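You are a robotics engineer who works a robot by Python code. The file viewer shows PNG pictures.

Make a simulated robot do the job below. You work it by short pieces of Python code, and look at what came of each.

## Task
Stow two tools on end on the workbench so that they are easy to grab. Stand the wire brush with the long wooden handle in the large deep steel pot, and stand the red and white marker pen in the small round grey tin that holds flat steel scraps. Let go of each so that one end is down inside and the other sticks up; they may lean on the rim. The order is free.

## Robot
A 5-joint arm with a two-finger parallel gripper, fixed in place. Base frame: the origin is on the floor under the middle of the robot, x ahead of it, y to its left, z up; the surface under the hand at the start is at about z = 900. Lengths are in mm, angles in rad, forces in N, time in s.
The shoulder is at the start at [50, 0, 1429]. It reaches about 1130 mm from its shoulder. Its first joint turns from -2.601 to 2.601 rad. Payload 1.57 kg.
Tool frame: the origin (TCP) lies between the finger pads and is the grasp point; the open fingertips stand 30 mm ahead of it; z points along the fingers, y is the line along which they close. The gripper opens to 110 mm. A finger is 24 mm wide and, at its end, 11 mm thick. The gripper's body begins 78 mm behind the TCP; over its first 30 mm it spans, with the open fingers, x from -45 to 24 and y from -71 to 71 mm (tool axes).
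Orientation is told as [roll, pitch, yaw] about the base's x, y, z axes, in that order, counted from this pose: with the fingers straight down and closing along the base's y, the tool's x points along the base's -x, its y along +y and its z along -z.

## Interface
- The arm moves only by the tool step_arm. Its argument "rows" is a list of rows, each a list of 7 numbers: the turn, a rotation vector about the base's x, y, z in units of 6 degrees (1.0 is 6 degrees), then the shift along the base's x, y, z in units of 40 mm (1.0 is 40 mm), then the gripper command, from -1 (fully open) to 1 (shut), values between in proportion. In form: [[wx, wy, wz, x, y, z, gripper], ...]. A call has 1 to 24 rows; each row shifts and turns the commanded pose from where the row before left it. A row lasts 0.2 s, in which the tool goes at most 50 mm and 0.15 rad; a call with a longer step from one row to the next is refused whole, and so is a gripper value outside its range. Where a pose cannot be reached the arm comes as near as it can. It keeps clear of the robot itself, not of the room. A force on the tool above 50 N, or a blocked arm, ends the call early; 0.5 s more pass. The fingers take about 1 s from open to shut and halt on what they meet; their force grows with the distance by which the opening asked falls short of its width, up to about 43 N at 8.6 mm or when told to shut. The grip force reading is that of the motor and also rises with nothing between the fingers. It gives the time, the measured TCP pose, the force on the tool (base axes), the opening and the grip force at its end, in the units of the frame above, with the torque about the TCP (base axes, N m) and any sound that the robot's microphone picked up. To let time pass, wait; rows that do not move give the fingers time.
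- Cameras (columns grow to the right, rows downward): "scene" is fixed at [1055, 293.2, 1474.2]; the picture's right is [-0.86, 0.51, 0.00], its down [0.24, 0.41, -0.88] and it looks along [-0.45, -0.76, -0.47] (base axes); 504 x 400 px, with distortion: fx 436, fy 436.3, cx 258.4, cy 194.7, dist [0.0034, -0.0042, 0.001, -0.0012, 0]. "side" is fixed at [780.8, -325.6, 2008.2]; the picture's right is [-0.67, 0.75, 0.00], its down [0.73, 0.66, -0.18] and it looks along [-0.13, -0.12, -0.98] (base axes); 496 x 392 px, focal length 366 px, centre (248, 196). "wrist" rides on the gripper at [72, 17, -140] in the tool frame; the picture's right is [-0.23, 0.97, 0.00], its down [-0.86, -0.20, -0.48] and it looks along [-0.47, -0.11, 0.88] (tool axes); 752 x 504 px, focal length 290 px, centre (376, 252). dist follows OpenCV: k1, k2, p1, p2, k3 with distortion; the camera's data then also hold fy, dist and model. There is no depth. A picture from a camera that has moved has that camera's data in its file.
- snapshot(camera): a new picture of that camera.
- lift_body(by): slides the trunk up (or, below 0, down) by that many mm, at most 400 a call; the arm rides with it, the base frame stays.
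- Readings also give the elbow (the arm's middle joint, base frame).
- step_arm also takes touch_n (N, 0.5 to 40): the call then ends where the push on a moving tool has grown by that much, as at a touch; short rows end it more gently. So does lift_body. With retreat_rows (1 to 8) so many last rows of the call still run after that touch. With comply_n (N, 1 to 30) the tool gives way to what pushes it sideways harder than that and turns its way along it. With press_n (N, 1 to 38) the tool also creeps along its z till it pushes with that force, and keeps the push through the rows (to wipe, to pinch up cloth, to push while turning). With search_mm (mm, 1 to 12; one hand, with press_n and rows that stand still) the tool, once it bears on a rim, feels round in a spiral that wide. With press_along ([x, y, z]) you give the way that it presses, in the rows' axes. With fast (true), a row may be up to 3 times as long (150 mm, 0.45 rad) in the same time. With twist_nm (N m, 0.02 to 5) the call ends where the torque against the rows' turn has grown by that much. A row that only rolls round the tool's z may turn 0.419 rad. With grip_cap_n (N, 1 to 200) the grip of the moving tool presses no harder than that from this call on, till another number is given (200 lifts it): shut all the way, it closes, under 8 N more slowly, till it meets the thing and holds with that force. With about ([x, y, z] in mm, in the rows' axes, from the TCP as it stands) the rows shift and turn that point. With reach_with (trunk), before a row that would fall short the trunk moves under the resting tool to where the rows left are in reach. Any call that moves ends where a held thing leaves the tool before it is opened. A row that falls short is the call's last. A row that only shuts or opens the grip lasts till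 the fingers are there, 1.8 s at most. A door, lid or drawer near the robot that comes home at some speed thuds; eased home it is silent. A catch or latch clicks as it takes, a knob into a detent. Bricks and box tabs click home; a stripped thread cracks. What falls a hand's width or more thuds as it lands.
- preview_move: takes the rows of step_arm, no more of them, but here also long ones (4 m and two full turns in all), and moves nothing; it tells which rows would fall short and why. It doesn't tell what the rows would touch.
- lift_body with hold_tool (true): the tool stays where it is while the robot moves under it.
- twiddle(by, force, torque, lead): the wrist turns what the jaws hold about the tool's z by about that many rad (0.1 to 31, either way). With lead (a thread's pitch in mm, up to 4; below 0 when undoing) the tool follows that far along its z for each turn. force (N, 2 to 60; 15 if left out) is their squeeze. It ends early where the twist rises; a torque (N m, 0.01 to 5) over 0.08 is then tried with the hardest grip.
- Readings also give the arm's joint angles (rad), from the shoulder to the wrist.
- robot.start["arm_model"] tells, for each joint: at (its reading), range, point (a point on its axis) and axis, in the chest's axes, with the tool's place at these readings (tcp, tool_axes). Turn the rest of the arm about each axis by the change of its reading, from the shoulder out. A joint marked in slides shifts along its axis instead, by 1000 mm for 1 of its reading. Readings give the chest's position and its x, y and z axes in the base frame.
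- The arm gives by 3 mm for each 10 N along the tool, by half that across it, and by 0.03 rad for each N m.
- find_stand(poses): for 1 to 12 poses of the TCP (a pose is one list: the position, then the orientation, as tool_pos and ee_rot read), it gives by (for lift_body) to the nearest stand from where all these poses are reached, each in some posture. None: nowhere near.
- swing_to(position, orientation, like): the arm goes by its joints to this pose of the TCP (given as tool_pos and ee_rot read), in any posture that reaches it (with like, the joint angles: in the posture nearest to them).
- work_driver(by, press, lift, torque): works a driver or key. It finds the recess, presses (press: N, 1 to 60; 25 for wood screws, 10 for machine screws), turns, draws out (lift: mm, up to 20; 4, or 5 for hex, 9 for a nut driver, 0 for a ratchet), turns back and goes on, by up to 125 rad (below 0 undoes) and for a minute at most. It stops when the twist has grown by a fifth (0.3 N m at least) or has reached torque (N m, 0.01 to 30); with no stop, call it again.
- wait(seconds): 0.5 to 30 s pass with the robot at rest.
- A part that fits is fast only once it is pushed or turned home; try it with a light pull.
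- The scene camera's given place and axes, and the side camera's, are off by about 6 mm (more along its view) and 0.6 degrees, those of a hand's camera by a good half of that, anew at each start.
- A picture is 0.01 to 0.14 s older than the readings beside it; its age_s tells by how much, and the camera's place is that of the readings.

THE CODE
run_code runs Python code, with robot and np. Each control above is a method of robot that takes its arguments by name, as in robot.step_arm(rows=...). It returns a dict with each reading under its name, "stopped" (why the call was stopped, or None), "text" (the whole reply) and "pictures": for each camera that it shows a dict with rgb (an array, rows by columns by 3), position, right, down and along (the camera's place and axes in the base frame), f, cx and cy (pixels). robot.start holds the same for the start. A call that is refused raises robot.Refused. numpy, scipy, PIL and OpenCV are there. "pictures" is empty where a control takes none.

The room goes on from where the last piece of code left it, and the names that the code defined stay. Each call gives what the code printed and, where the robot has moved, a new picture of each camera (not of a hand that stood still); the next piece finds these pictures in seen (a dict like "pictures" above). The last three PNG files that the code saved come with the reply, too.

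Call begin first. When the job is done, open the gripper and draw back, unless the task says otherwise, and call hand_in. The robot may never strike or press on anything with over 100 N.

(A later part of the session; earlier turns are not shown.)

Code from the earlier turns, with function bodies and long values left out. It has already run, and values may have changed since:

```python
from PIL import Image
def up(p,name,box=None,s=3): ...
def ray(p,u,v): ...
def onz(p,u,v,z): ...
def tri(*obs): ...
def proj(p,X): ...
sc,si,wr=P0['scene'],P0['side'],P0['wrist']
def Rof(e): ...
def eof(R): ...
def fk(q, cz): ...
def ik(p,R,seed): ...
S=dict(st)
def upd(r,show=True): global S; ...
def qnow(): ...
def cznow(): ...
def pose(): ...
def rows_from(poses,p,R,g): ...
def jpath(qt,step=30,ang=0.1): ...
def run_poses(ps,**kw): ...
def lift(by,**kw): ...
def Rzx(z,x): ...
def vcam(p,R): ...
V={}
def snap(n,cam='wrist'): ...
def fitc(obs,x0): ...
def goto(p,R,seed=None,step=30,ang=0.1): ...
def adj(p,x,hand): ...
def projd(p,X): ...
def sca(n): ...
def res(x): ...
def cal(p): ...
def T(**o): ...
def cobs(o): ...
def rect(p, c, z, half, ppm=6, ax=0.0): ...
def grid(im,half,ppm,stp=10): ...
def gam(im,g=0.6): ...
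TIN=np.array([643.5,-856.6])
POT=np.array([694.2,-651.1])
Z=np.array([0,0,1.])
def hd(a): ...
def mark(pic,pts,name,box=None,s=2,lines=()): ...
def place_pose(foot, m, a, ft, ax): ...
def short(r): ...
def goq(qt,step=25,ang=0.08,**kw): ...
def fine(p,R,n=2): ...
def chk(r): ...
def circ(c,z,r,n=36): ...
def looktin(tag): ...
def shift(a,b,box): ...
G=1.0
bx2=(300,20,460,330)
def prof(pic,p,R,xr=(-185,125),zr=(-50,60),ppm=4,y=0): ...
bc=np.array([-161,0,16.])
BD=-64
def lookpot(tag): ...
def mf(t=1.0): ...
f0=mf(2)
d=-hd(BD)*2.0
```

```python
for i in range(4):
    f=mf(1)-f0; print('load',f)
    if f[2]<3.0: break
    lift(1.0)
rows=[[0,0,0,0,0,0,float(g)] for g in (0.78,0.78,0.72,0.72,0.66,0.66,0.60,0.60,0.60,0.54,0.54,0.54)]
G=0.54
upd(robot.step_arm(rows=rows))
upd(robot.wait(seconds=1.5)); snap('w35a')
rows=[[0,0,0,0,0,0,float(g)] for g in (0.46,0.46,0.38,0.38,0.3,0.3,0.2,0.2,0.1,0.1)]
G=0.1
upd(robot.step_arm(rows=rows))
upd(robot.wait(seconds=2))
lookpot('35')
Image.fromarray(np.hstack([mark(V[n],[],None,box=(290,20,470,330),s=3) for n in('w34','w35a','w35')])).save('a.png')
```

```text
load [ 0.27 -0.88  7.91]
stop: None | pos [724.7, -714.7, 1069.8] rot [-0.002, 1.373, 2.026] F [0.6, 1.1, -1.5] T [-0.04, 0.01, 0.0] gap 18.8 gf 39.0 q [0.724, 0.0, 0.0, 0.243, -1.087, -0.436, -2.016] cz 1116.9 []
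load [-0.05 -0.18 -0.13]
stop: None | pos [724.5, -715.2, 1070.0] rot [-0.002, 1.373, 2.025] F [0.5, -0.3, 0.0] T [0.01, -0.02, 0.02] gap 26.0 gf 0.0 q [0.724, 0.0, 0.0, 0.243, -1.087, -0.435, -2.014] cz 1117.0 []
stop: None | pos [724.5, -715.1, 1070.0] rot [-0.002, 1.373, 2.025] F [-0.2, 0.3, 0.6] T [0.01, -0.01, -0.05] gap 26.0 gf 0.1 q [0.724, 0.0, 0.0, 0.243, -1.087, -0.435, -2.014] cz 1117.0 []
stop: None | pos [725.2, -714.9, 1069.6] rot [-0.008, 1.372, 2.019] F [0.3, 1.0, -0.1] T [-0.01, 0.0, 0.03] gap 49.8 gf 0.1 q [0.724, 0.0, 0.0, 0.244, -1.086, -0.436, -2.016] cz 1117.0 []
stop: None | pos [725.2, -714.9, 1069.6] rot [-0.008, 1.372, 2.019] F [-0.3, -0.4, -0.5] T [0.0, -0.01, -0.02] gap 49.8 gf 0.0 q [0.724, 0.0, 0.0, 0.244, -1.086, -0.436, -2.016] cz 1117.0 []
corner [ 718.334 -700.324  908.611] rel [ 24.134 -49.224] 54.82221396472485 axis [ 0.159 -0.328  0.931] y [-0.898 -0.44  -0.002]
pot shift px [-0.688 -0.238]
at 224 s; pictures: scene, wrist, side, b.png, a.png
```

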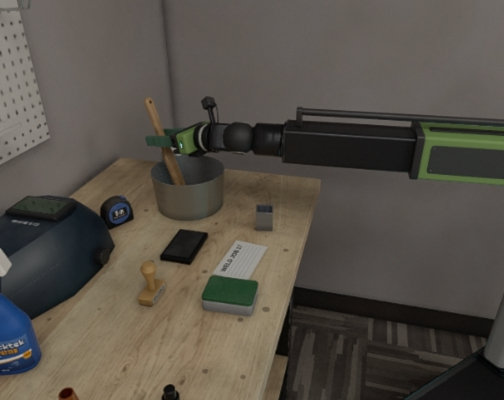

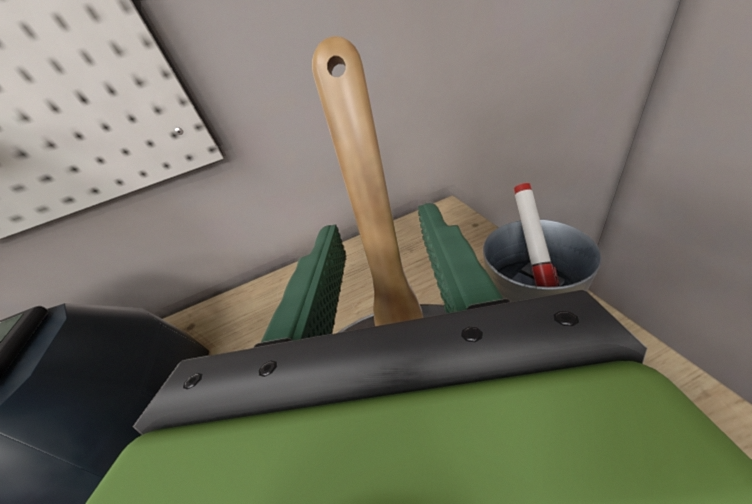

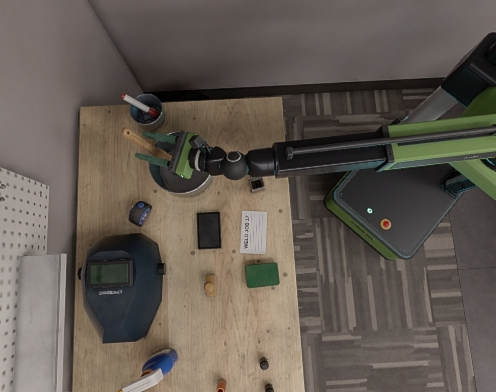

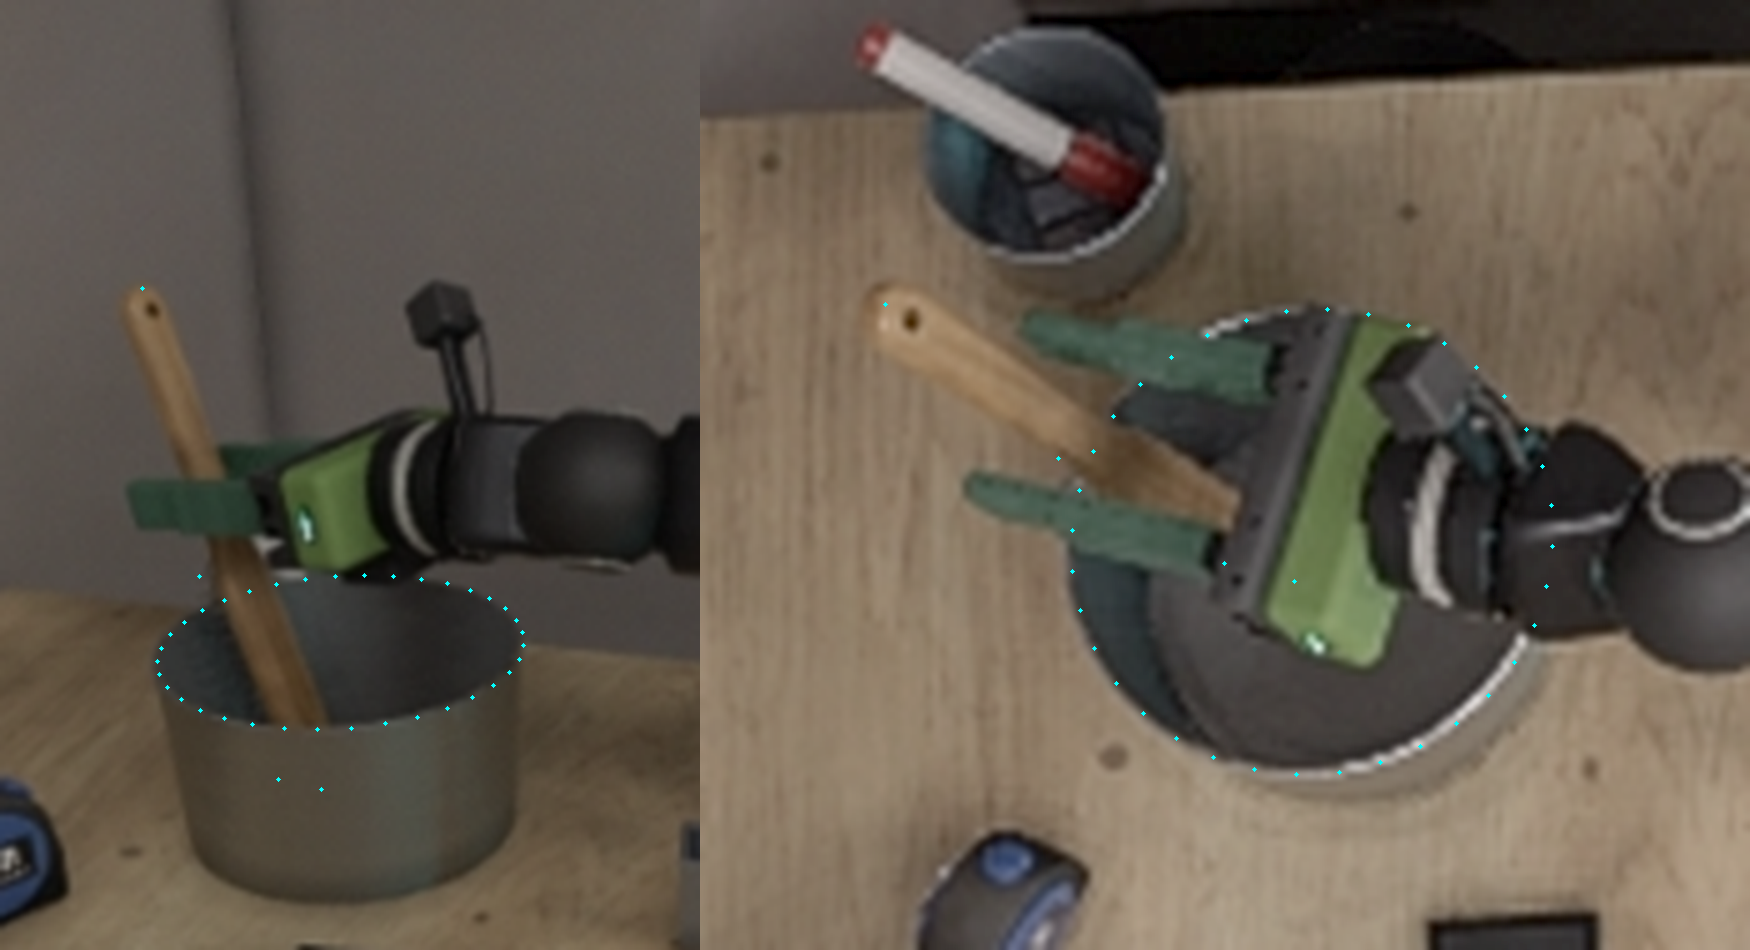

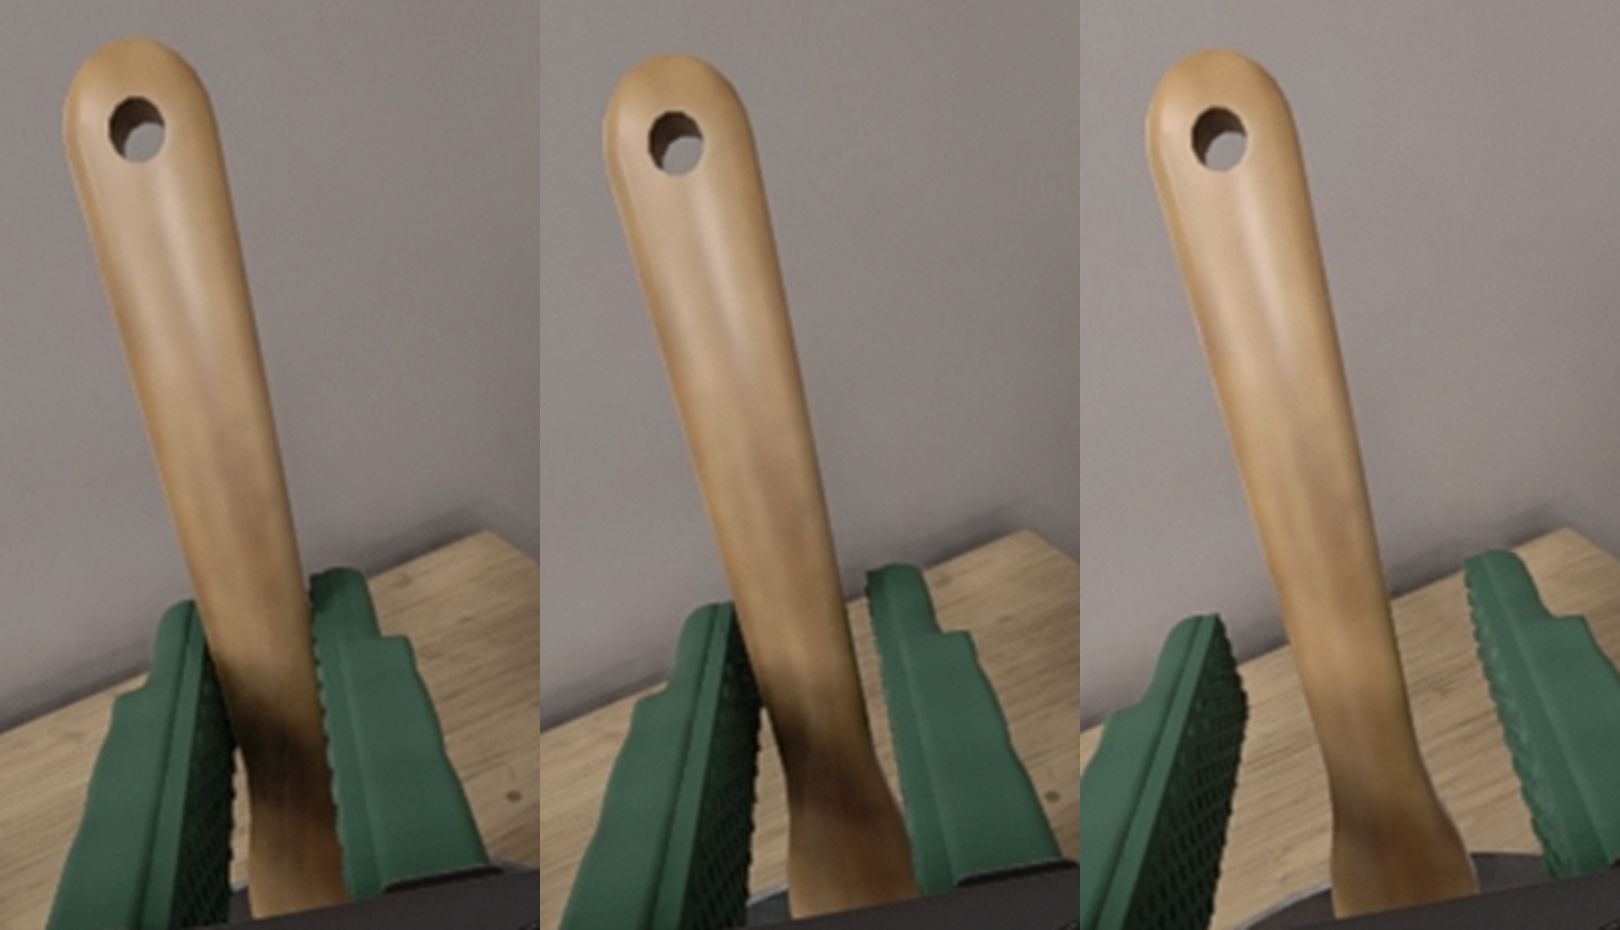

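```python
p,R=pose(); d=-hd(BD)*10
r=upd(robot.step_arm(rows=[[0,0,0,float(d[0]/40),float(d[1]/40),0,G]]*10)); print(short(r))
lift(60)
snap('w36');snap('s36','scene');snap('i36','side')
upd(robot.wait(seconds=20))
snap('w37');snap('s37','scene');snap('i37','side')
Image.fromarray(np.hstack([mark(V[n],[],None,box=(300,120,520,330),s=4) for n in('w36','w37')])).save('a.png')
Image.fromarray(np.hstack([mark(V[n],[],None,box=(120,80,240,230),s=6) for n in('s36','s37')])).save('b.png')
print('brush drift px',shift(V['s36'],V['s37'],(138,92,168,130)),shift(V['i36'],V['i37'],(118,124,150,150)))
```

```text
stop: None | pos [680.4, -625.8, 1070.9] rot [-0.007, 1.374, 2.019] F [-0.5, -0.1, -0.8] T [-0.01, 0.03, 0.01] gap 49.8 gf 0.1 q [0.667, 0.0, 0.0, 0.152, -1.138, -0.487, -1.957] cz 1117.0 []
[]
stop: None | pos [680.6, -625.8, 1130.7] rot [-0.007, 1.376, 2.021] F [-0.1, 0.4, -0.1] T [0.01, -0.05, 0.0] gap 49.8 gf 0.0 q [0.667, 0.0, 0.0, 0.152, -1.141, -0.487, -1.955] cz 1177.6 []
stop: None | pos [680.6, -625.9, 1130.8] rot [-0.005, 1.376, 2.021] F [0.5, -0.1, -0.5] T [0.0, -0.01, 0.0] gap 49.8 gf 0.0 q [0.667, 0.0, 0.0, 0.152, -1.143, -0.485, -1.951] cz 1177.3 []
brush drift px [-0.007 -0.023] [0.009 0.02 ]
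at 248 s; pictures: scene, wrist, side, a.png, b.png
```

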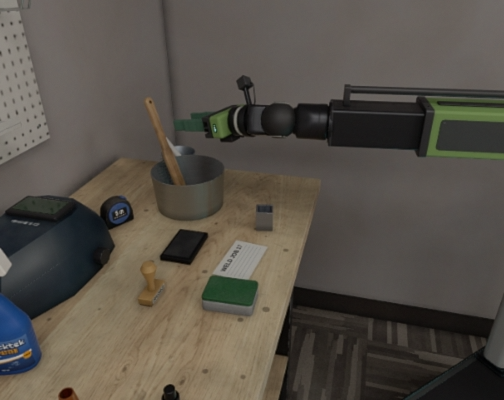

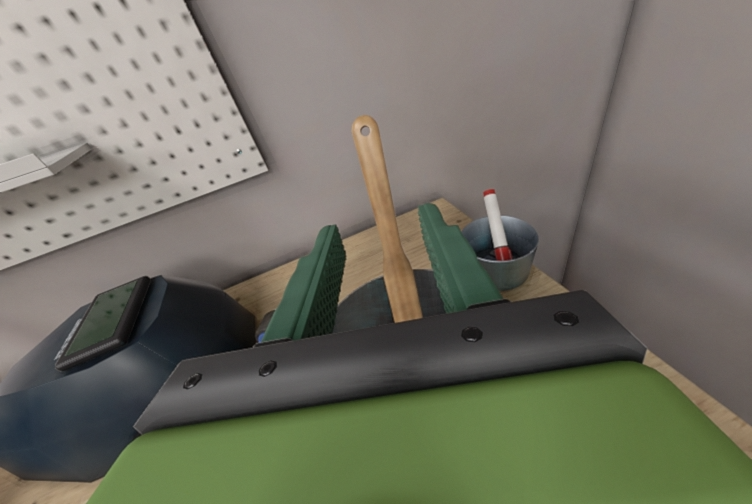

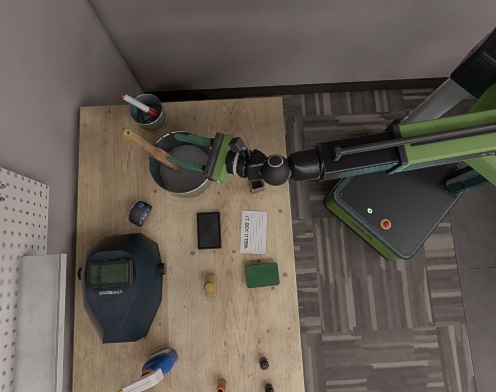

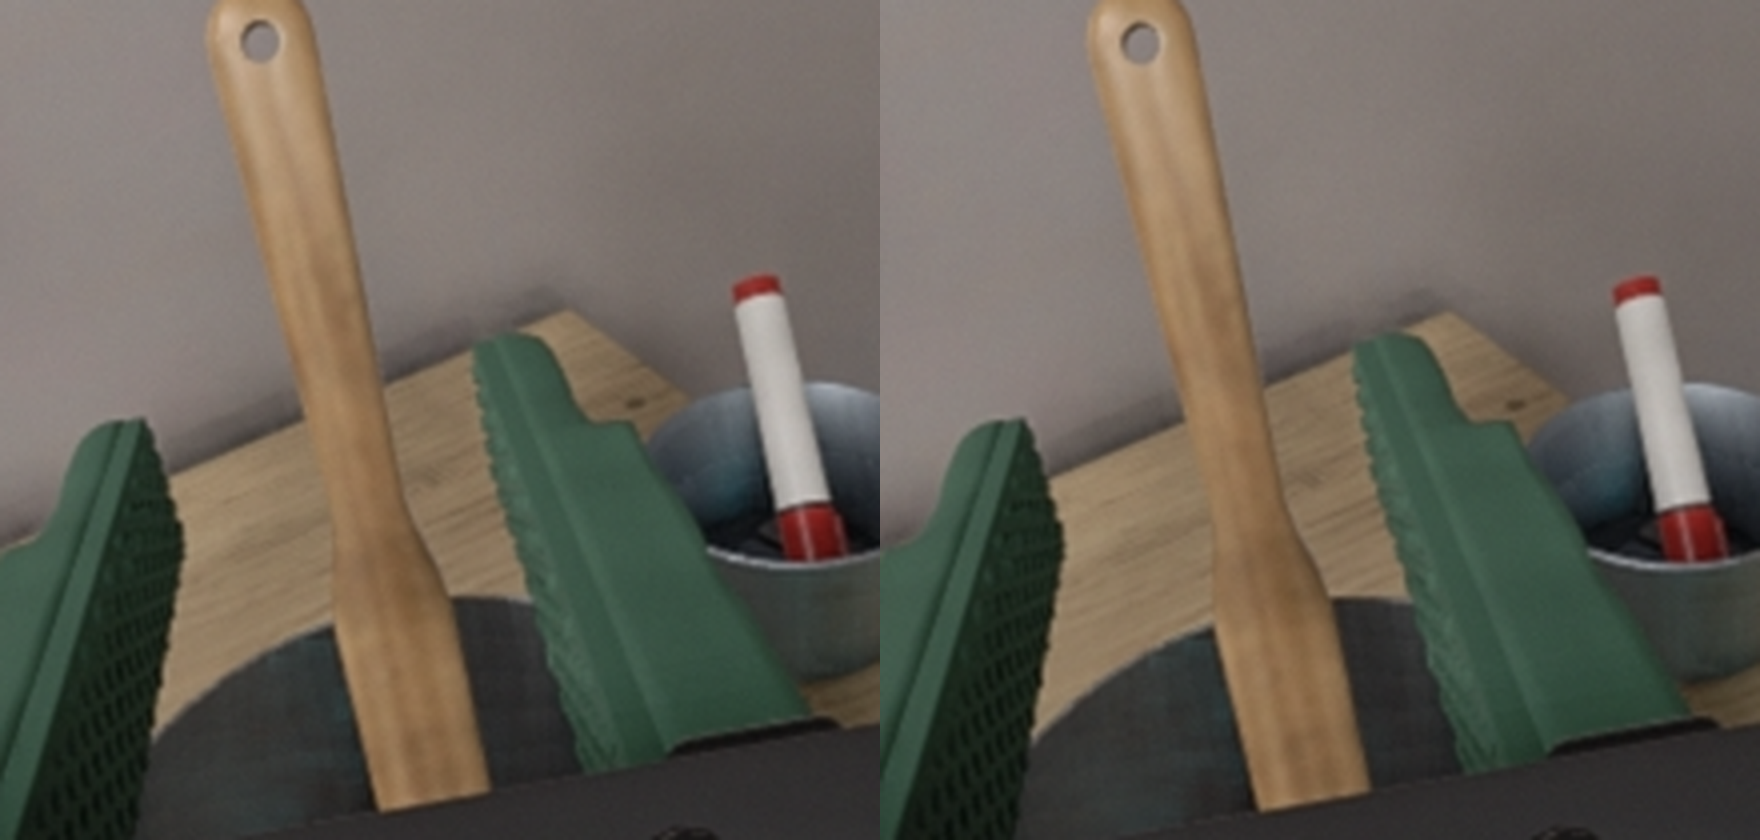

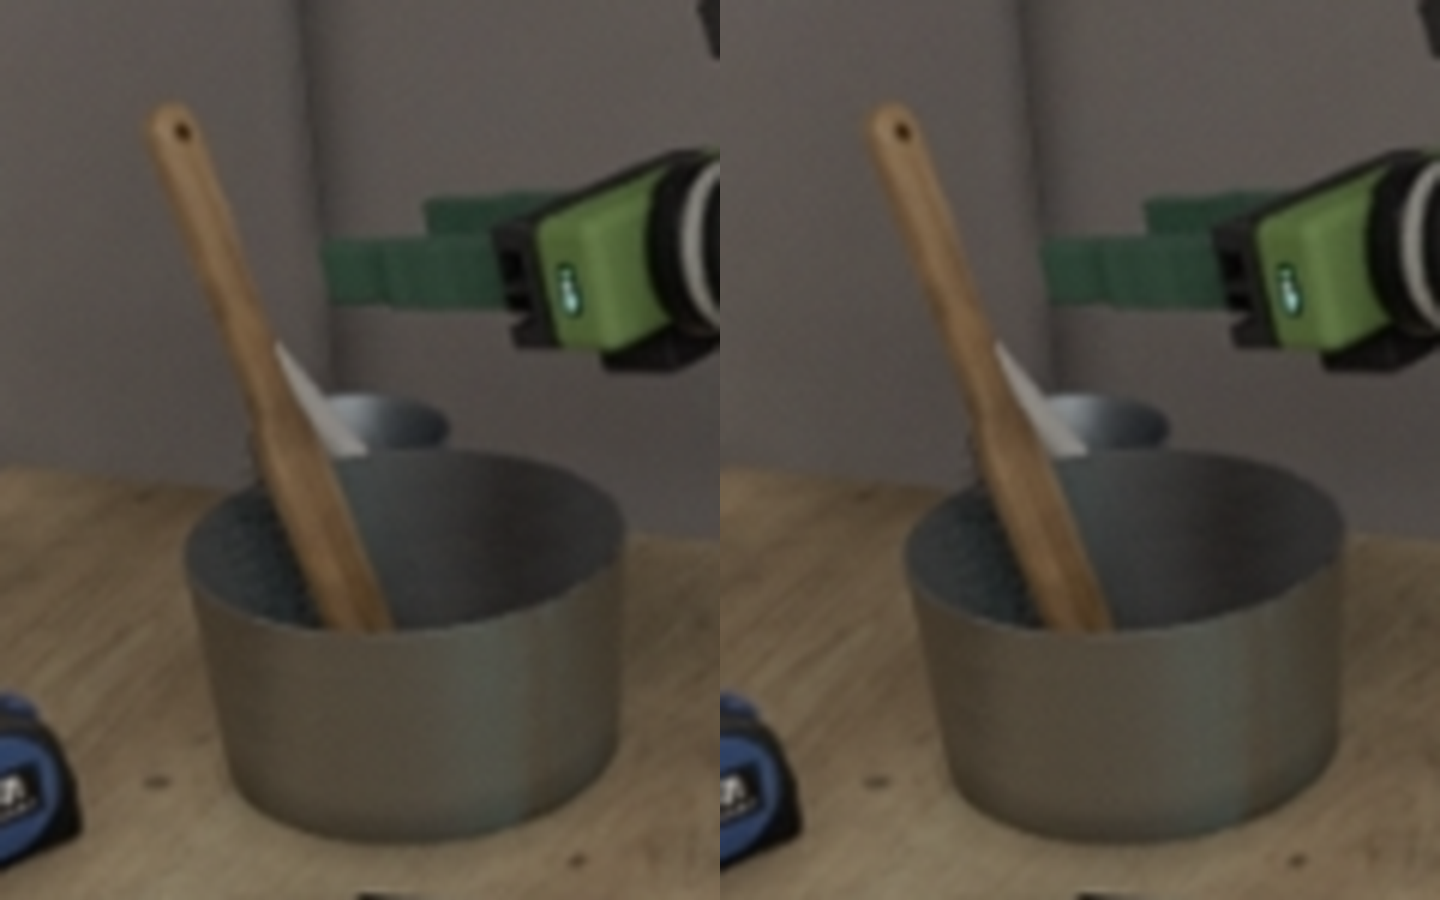

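```python
TIN2=TIN+np.array([-0.9,-1.6]); POT2=POT+hd(BD)[:2]*2
BR0=np.r_[POT2,906]+hd(BD)*32; BR1=BR0+268*(np.sin(np.deg2rad(22))*hd(BD)+np.cos(np.deg2rad(22))*Z)
def boxpts(x,y,z,s=8):
    ax=[np.linspace(a,b,max(2,int(abs(b-a)/s)+1)) for a,b in(x,y,z)]
    return np.stack(np.meshgrid(*ax),-1).reshape(-1,3)
def handpts(g):
    F=np.vstack([boxpts((-12,12),(s*g/2,s*(g/2+11)),(0,30),4) for s in(1,-1)]+[boxpts((-12,12),(s*g/2,s*(g/2+19)),(-78,0),6) for s in(1,-1)])
    B=np.vstack([boxpts((-45,24),(-71,71),(-140,-78)),boxpts((-42,42),(-42,42),(-238,-140),12),boxpts((55,105),(-5,45),(-175,-125),10)])
    return F,B
def dcyl(P,c,r,z):
    a=np.maximum(np.linalg.norm(P[:,:2]-c,axis=1)-r,0);b=np.maximum(P[:,2]-z,0); return np.hypot(a,b).min()
def dseg(P,A,B):
    t=np.clip((P-A)@(B-A)/((B-A)@(B-A)),0,1); return np.linalg.norm(P-(A+t[:,None]*(B-A)),axis=1).min()
def drim(P,c,r,z):
    a=np.abs(np.linalg.norm(P[:,:2]-c,axis=1)-r);b=np.maximum(P[:,2]-z,0); return np.hypot(a,b).min()
def clear(p,R,g):
    F,B=handpts(g); F=p+F@R.T;B=p+B@R.T; W=p-238*R[:,2]
    rr=np.r_[W[:2]-[50,0],0];rr/=np.linalg.norm(rr);tt=np.cross(Z,rr)
    A=W+boxpts((-450,50),(-50,50),(-58,58),20)@np.array([rr,tt,Z])
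    P=np.vstack([F,B,A])
    return dict(pot=round(dcyl(P,POT2,92,1001)),brush=round(dseg(P,BR0,BR1)-20),tinF=round(drim(F,TIN2,49,962)),tinB=round(dcyl(np.vstack([B,A]),TIN2,50,962)),table=round(P[:,2].min()-901))
def mdir(h,t): t=np.deg2rad(t); return np.sin(t)*hd(h)+np.cos(t)*Z
def grasp(foot,d,s,alpha,gamma,zt,top=True):
    # alpha>0: fingers point toward the upper end; gamma: turn of the approach about the marker (0 = from above)
    n1=-Z+d*d[2];n1/=np.linalg.norm(n1); n2=np.cross(Z,d);n2/=np.linalg.norm(n2)
    a,g=np.deg2rad([alpha,gamma]); z=np.cos(a)*(np.cos(g)*n1+np.sin(g)*n2)+np.sin(a)*d
    R=Rzx(z,d if top else -d); return foot+d*s-z*zt,R
def rep(tag,p,R,g,seed):
    q,cz,ok=ik(p,R,np.array(seed,float)); z=R[:,2]
    print(tag,'ok' if ok and q[1]<0.375 else 'NO',q,round(cz),'head %.0f pitch %.0f'%(np.degrees(np.arctan2(z[1],z[0])),-np.degrees(np.arcsin(z[2]))),clear(p,R,g)); return q,cz
F1=np.array([621.9,-823.5,907.5]); D1=mdir(-68.2,53.8)
for s,al,ga,zt in ((118,20,0,12),(120,22,0,12),(120,22,10,12),(122,24,0,10)):
    p1_,R1_=grasp(F1,D1,s,al,ga,zt); rep(('pick1',s,al,ga,zt),p1_,R1_,36,[0.95,0.37,-0.3,-0.6,-2.8])
for h in(-100,-108,-115):
    F2=np.r_[TIN2,909]-hd(h)*34; D2=mdir(h,52)
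    for ga in (50,65,80):
        p_,R_=grasp(F2,D2,120,22,ga,12); rep(('put1',h,ga),p_,R_,36,[1.0,0.3,0,-0.3,-2.2])
    for al,ga in((-5,50),(-5,65),(-12,65),(-12,80)):
        p_,R_=grasp(F2,D2,120,al,ga,12,False); rep(('   pick2',h,al,ga),p_,R_,36,[1.1,0.36,0.9,-0.8,0])
```

```text
('pick1', 118, 20, 0, 12) ok [ 0.936  0.373 -0.36  -0.636 -2.704] 1117 head -68 pitch 34 {'pot': 21, 'brush': 46, 'tinF': 5, 'tinB': 28, 'table': 56}
('pick1', 120, 22, 0, 12) ok [ 0.935  0.37  -0.387 -0.605 -2.681] 1111 head -68 pitch 32 {'pot': 18, 'brush': 46, 'tinF': 7, 'tinB': 26, 'table': 58}
('pick1', 120, 22, 10, 12) ok [ 0.979  0.363 -0.036 -0.542 -2.935] 1108 head -57 pitch 31 {'pot': 30, 'brush': 66, 'tinF': 8, 'tinB': 23, 'table': 54}
('pick1', 122, 24, 0, 10) ok [ 0.934  0.369 -0.416 -0.574 -2.657] 1103 head -68 pitch 30 {'pot': 15, 'brush': 46, 'tinF': 9, 'tinB': 22, 'table': 58}
('put1', -100, 50) ok [ 1.029  0.325  0.4   -0.262 -2.883] 1043 head -53 pitch 14 {'pot': 46, 'brush': 91, 'tinF': 7, 'tinB': 10, 'table': 26}
('put1', -100, 65) NO [ 1.082  0.328  1.34  -0.348 -3.696] 1003 head -43 pitch 4 {'pot': 65, 'brush': 111, 'tinF': 6, 'tinB': 11, 'table': 7}
('put1', -100, 80) NO [ 1.124  0.346  1.77  -0.551 -3.988] 957 head -33 pitch -6 {'pot': 84, 'brush': 133, 'tinF': 9, 'tinB': 15, 'table': -17}
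('   pick2', -100, -5, 50) NO [ 1.101  0.382  0.639 -0.769  0.012] 1123 head -33 pitch 34 {'pot': 68, 'brush': 128, 'tinF': 12, 'tinB': 58, 'table': 47}
('   pick2', -100, -5, 65) NO [ 1.154  0.389  1.031 -0.848 -0.309] 1080 head -22 pitch 23 {'pot': 95, 'brush': 153, 'tinF': 13, 'tinB': 55, 'table': 47}
('   pick2', -100, -12, 65) NO [ 1.166  0.412  0.991 -0.975 -0.289] 1097 head -16 pitch 27 {'pot': 112, 'brush': 159, 'tinF': 12, 'tinB': 62, 'table': 47}
('   pick2', -100, -12, 80) NO [ 1.204  0.434  1.274 -1.109 -0.501] 1049 head -6 pitch 15 {'pot': 142, 'brush': 166, 'tinF': 12, 'tinB': 61, 'table': 37}
('put1', -108, 50) ok [ 0.996  0.318 -0.272 -0.251 -2.19 ] 1043 head -61 pitch 14 {'pot': 37, 'brush': 82, 'tinF': 7, 'tinB': 10, 'table': 26}
('put1', -108, 65) NO [ 1.05   0.314  1.131 -0.185 -3.481] 1003 head -51 pitch 4 {'pot': 50, 'brush': 103, 'tinF': 6, 'tinB': 11, 'table': 7}
('put1', -108, 80) NO [ 1.095  0.325  1.849 -0.387 -4.076] 957 head -41 pitch -6 {'pot': 73, 'brush': 122, 'tinF': 9, 'tinB': 15, 'table': -17}
('   pick2', -108, -5, 50) ok [ 1.079  0.364  0.484 -0.683  0.219] 1123 head -41 pitch 34 {'pot': 53, 'brush': 119, 'tinF': 12, 'tinB': 58, 'table': 47}
('   pick2', -108, -5, 65) ok [ 1.134  0.363  0.942 -0.715 -0.184] 1080 head -30 pitch 23 {'pot': 77, 'brush': 146, 'tinF': 13, 'tinB': 55, 'table': 47}
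('   pick2', -108, -12, 65) NO [ 1.15   0.384  0.921 -0.848 -0.175] 1097 head -24 pitch 27 {'pot': 94, 'brush': 153, 'tinF': 12, 'tinB': 62, 'table': 47}
('   pick2', -108, -12, 80) NO [ 1.193  0.4    1.247 -0.965 -0.448] 1049 head -14 pitch 15 {'pot': 123, 'brush': 169, 'tinF': 12, 'tinB': 61, 'table': 37}
('put1', -115, 50) ok [ 0.966  0.316 -0.728 -0.326 -1.716] 1043 head -68 pitch 14 {'pot': 18, 'brush': 72, 'tinF': 7, 'tinB': 10, 'table': 26}
('put1', -115, 65) ok [ 1.019  0.305  0.178 -0.079 -2.521] 1003 head -58 pitch 4 {'pot': 37, 'brush': 95, 'tinF': 6, 'tinB': 11, 'table': 7}
('put1', -115, 80) ok [ 1.066  0.31  -1.128  0.245 -1.107] 957 head -48 pitch -6 {'pot': 60, 'brush': 114, 'tinF': 9, 'tinB': 15, 'table': -17}
('   pick2', -115, -5, 50) ok [ 1.057  0.351  0.31  -0.626  0.438] 1123 head -48 pitch 34 {'pot': 42, 'brush': 104, 'tinF': 12, 'tinB': 58, 'table': 47}
('   pick2', -115, -5, 65) ok [ 1.112  0.343  0.824 -0.603 -0.034] 1080 head -37 pitch 23 {'pot': 60, 'brush': 136, 'tinF': 13, 'tinB': 55, 'table': 47}
('   pick2', -115, -12, 65) ok [ 1.131  0.362  0.832 -0.739 -0.049] 1097 head -31 pitch 27 {'pot': 77, 'brush': 147, 'tinF': 12, 'tinB': 62, 'table': 47}
('   pick2', -115, -12, 80) ok [ 1.178  0.373  1.21  -0.836 -0.389] 1049 head -21 pitch 15 {'pot': 106, 'brush': 169, 'tinF': 12, 'tinB': 61, 'table': 37}
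at 248 s; pictures: none, as the robot has not moved
```

```python
pA,RA=grasp(F1,D1,120,21,6,12); qA,czA=rep('pick1',pA,RA,40,[0.95,0.37,-0.3,-0.6,-2.8])
G=0.27
def pathclear(qt,g=40):
    cs=[clear(p,R,g) for p,R in jpath(np.array(qt,float),30,0.1)]
    return {k:min(c[k] for c in cs) for k in cs[0]}
lift(1260-cznow())
for qt in ([0.80,0.08,-0.7,-0.55,-2.35],[qA[0],0.12,qA[2],qA[3],qA[4]],qA):
    c=pathclear(qt); print(c); assert min(c.values())>35
    r=goq(qt,step=25,ang=0.08); assert not r['stopped']
fine(pA,RA)
print(clear(pA+Z*50,RA,40))
r=lift(pA[2]+50-S['tool_pos'][2],touch_n=4)
snap('w40'); mark(V['w40'],[F1+D1*136,F1+D1*120,F1+D1*50]+circ(TIN2,961.4,49.5,24),'a.png',box=(260,130,520,350),s=4,lines=[(F1,F1+D1*136)])
```

```text
pick1 ok [ 0.962  0.367 -0.174 -0.577 -2.835] 1113 head -62 pitch 33 {'pot': 27, 'brush': 58, 'tinF': 8, 'tinB': 26, 'table': 55}
stop: None | pos [681.0, -625.8, 1212.6] rot [-0.005, 1.375, 2.022] F [0.0, 1.0, 0.4] T [-0.02, -0.02, -0.01] gap 49.8 gf 0.0 q [0.667, 0.0, 0.0, 0.152, -1.14, -0.485, -1.955] cz 1259.5 []
{'pot': 141, 'brush': 125, 'tinF': 247, 'tinB': 323, 'table': 240}
stop: None | pos [551.9, -630.6, 1165.8] rot [-0.025, 1.154, 1.935] F [-0.1, 0.6, -0.5] T [0.01, -0.03, 0.01] gap 39.8 gf 0.0 q [0.798, 0.0, 0.0, 0.08, -0.7, -0.557, -2.349] cz 1261.5 []
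{'pot': 123, 'brush': 168, 'tinF': 197, 'tinB': 297, 'table': 203}
stop: None | pos [510.5, -701.9, 1133.1] rot [-0.156, 1.001, 1.882] F [0.6, -0.3, 0.0] T [0.0, -0.02, 0.02] gap 39.8 gf 0.1 q [0.963, 0.0, 0.0, 0.119, -0.175, -0.571, -2.836] cz 1259.5 []
{'pot': 122, 'brush': 57, 'tinF': 141, 'tinB': 171, 'table': 201}
stop: None | pos [652.8, -905.2, 1131.5] rot [-0.163, 0.986, 1.874] F [0.1, -0.2, 0.0] T [0.02, -0.04, 0.0] gap 39.8 gf 0.0 q [0.962, 0.0, 0.0, 0.368, -0.168, -0.583, -2.834] cz 1260.9 []
stop: None | pos [653.7, -905.1, 1134.2] rot [-0.152, 1.005, 1.89] F [0.2, 1.1, 0.4] T [0.02, -0.02, 0.03] gap 39.8 gf 0.1 q [0.962, 0.0, 0.0, 0.367, -0.169, -0.567, -2.845] cz 1258.9 []
stop: None | pos [653.2, -903.0, 1131.6] rot [-0.158, 1.0, 1.879] F [0.0, 0.8, 0.2] T [-0.02, -0.02, 0.01] gap 39.8 gf 0.0 q [0.962, 0.0, 0.0, 0.367, -0.18, -0.576, -2.829] cz 1258.9 []
{'pot': 65, 'brush': 58, 'tinF': 50, 'tinB': 75, 'table': 105}
stop: None | pos [651.5, -904.7, 1035.4] rot [-0.155, 0.993, 1.882] F [-0.5, 0.7, 0.5] T [0.01, -0.02, -0.02] gap 39.8 gf 0.1 q [0.962, 0.0, 0.0, 0.367, -0.176, -0.581, -2.831] cz 1164.0 []
at 264 s; pictures: scene, wrist, side, a.png
```

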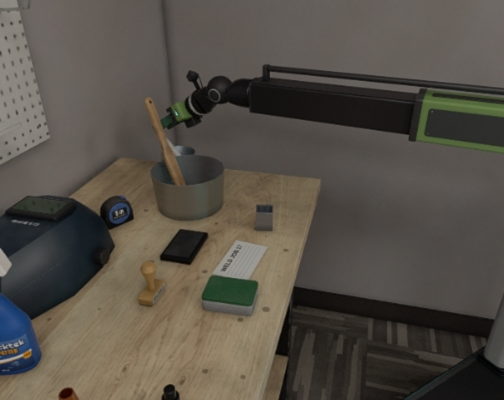

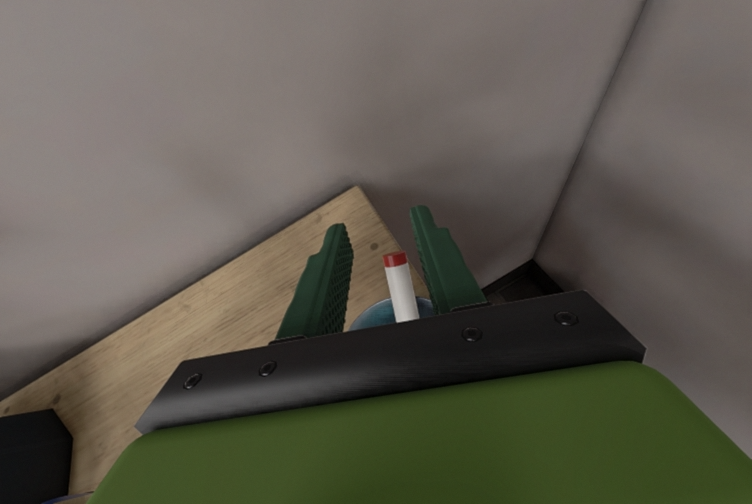

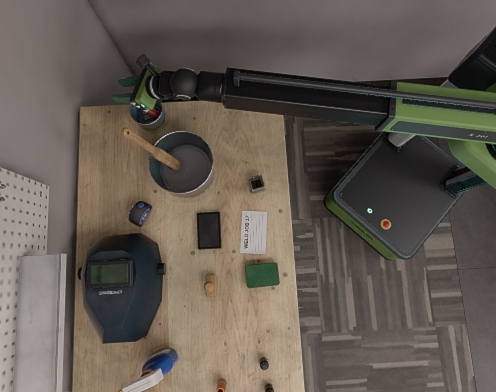

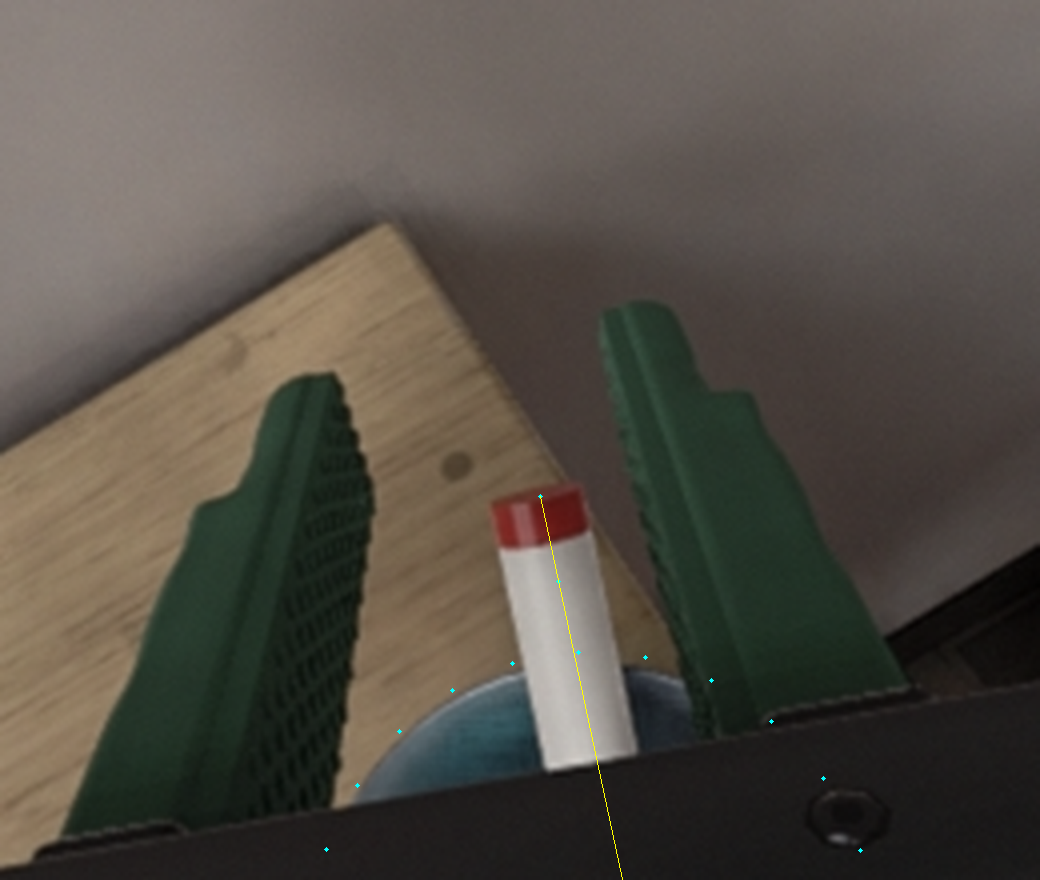

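```python
r=lift(pA[2]-S['tool_pos'][2],touch_n=2.5)
snap('w41'); mark(V['w41'],[F1+D1*136,F1+D1*120,F1+D1*50]+circ(TIN2,961.4,49.5,24),'a.png',box=(260,130,520,350),s=4,lines=[(F1,F1+D1*136)])
p,R=pose(); print(R.T@(F1+D1*120-p),R.T@D1)
def tinshift(pic):
    try: return shift(si,pic,(128,119,168,132))
    except Exception as e: return None
snap('i41','side'); print(tinshift(V['i41']))
Image.fromarray(np.hstack([mark(snap('s41','scene'),[],None,box=(130,100,250,200),s=8),gam(mark(V['i41'],[],None,box=(105,60,225,160),s=8),0.8)])).save('b.png')
```

```text
stop: None | pos [654.0, -904.3, 985.4] rot [-0.155, 0.991, 1.88] F [0.1, 0.1, -0.1] T [-0.03, 0.04, 0.05] gap 39.8 gf 0.0 q [0.962, 0.0, 0.0, 0.367, -0.176, -0.583, -2.831] cz 1114.5 []
[-0.481  0.972 12.088] [ 0.935 -0.003  0.354]
[-0.176 -0.583]
at 267 s; pictures: scene, wrist, side, a.png, b.png
```

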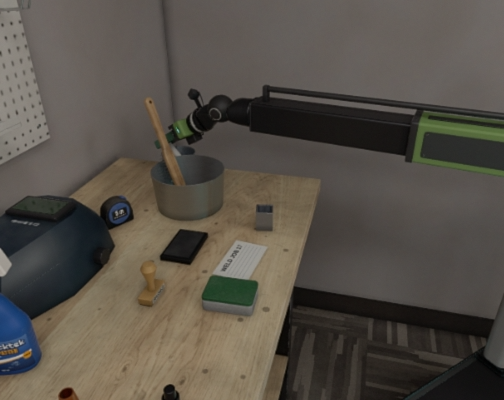

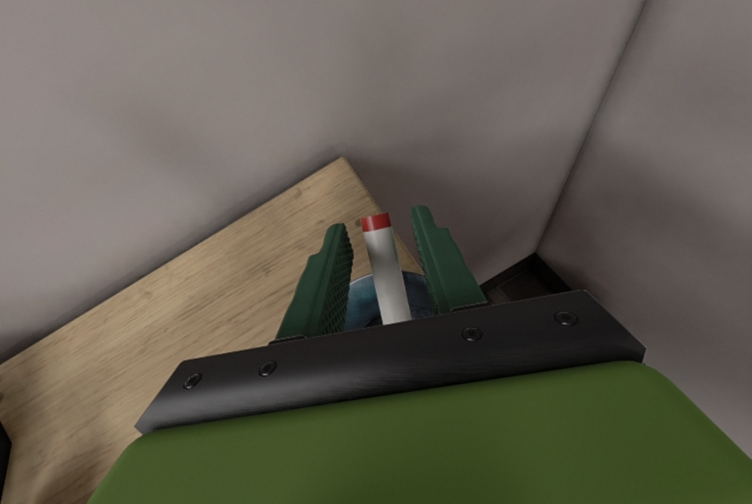

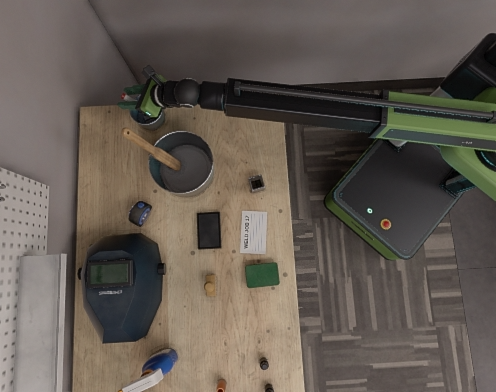

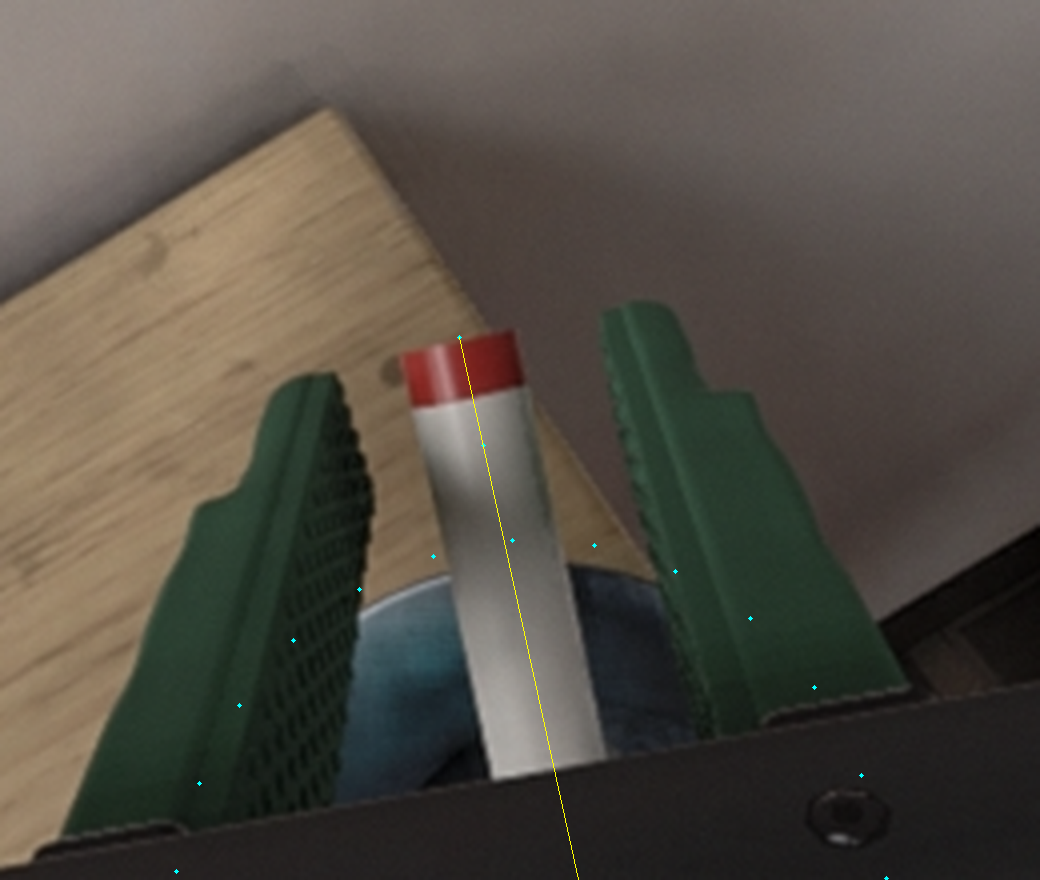

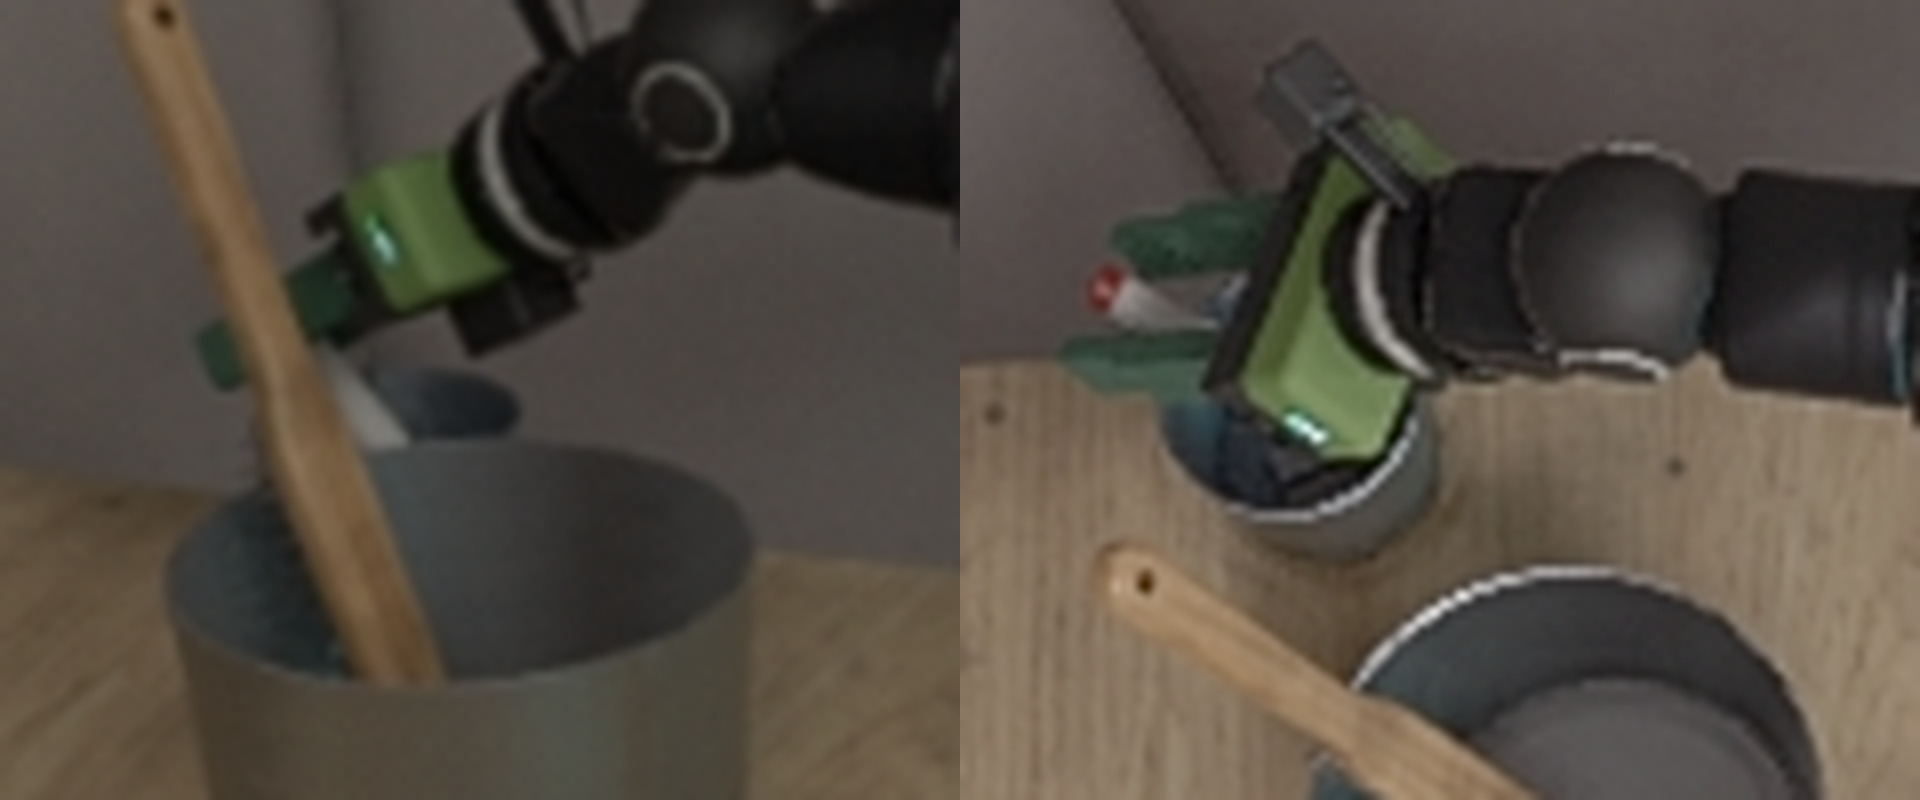

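```python
rows=[[0,0,0,0,0,0,float(g)] for g in np.linspace(0.35,0.72,7)]+[[0,0,0,0,0,0,1.0]]*4
G=1.0
chk(upd(robot.step_arm(rows=rows,grip_cap_n=18)))
p,R=pose(); ft=R.T@(F1-p); ax=R.T@D1; ft[1]=0; ax[1]=0; print(ft,ax,tinshift(snap('tmp','side')))
snap('w42')
chk(lift(16))
def pose_from(foot,d,gamma):
    n1=-Z+d*d[2];n1/=np.linalg.norm(n1); n2=np.cross(Z,d);n2/=np.linalg.norm(n2)
    g=np.deg2rad(gamma); n=np.cos(g)*n1+np.sin(g)*n2
    a=ax/np.linalg.norm(ax); nt=np.array([0,0,1.])-a*a[2];nt/=np.linalg.norm(nt)
    R=np.c_[d,n,np.cross(d,n)]@np.c_[a,nt,np.cross(a,nt)].T
    return foot-R@ft,R
plan=[];seed=qnow()
for h,ga,rho in ((-76,14,31),(-85,23,29),(-94,32,29),(-103,40,29),(-112,48,29)):
    pp_,RR_=pose_from(np.r_[TIN2,924]-hd(h)*rho,mdir(h,53),ga)
    seed,cz=rep((h,ga),pp_,RR_,17,seed); plan.append((seed,cz,pp_,RR_))
```

```text
stop: None | pos [652.8, -904.2, 985.3] rot [-0.156, 0.988, 1.881] F [0.1, 0.2, -0.1] T [0.0, 0.0, -0.02] gap 15.9 gf 16.9 q [0.962, 0.0, 0.0, 0.368, -0.175, -0.585, -2.833] cz 1114.5 []
[-112.443    0.     -29.61 ] [0.936 0.    0.352] [-0.131 -0.546]
stop: None | pos [652.7, -903.9, 1000.2] rot [-0.154, 0.988, 1.883] F [-0.2, 0.1, -0.2] T [-0.01, 0.0, -0.02] gap 15.9 gf 16.8 q [0.962, 0.0, 0.0, 0.368, -0.175, -0.585, -2.833] cz 1130.3 []
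(-76, 14) ok [ 0.97   0.369 -0.148 -0.546 -2.742] 1126 head -61 pitch 31 {'pot': 49, 'brush': 59, 'tinF': 25, 'tinB': 37, 'table': 73}
(-85, 23) ok [ 0.982  0.361 -0.132 -0.501 -2.628] 1116 head -60 pitch 28 {'pot': 57, 'brush': 67, 'tinF': 25, 'tinB': 33, 'table': 71}
(-94, 32) ok [ 0.99   0.349 -0.152 -0.441 -2.488] 1103 head -61 pitch 25 {'pot': 58, 'brush': 74, 'tinF': 24, 'tinB': 28, 'table': 67}
(-103, 40) ok [ 0.989  0.336 -0.27  -0.384 -2.269] 1087 head -63 pitch 21 {'pot': 47, 'brush': 78, 'tinF': 23, 'tinB': 25, 'table': 57}
(-112, 48) ok [ 0.983  0.323 -0.481 -0.332 -1.969] 1069 head -65 pitch 17 {'pot': 35, 'brush': 80, 'tinF': 22, 'tinB': 22, 'table': 45}
at 270 s; pictures: scene, wrist, side
```

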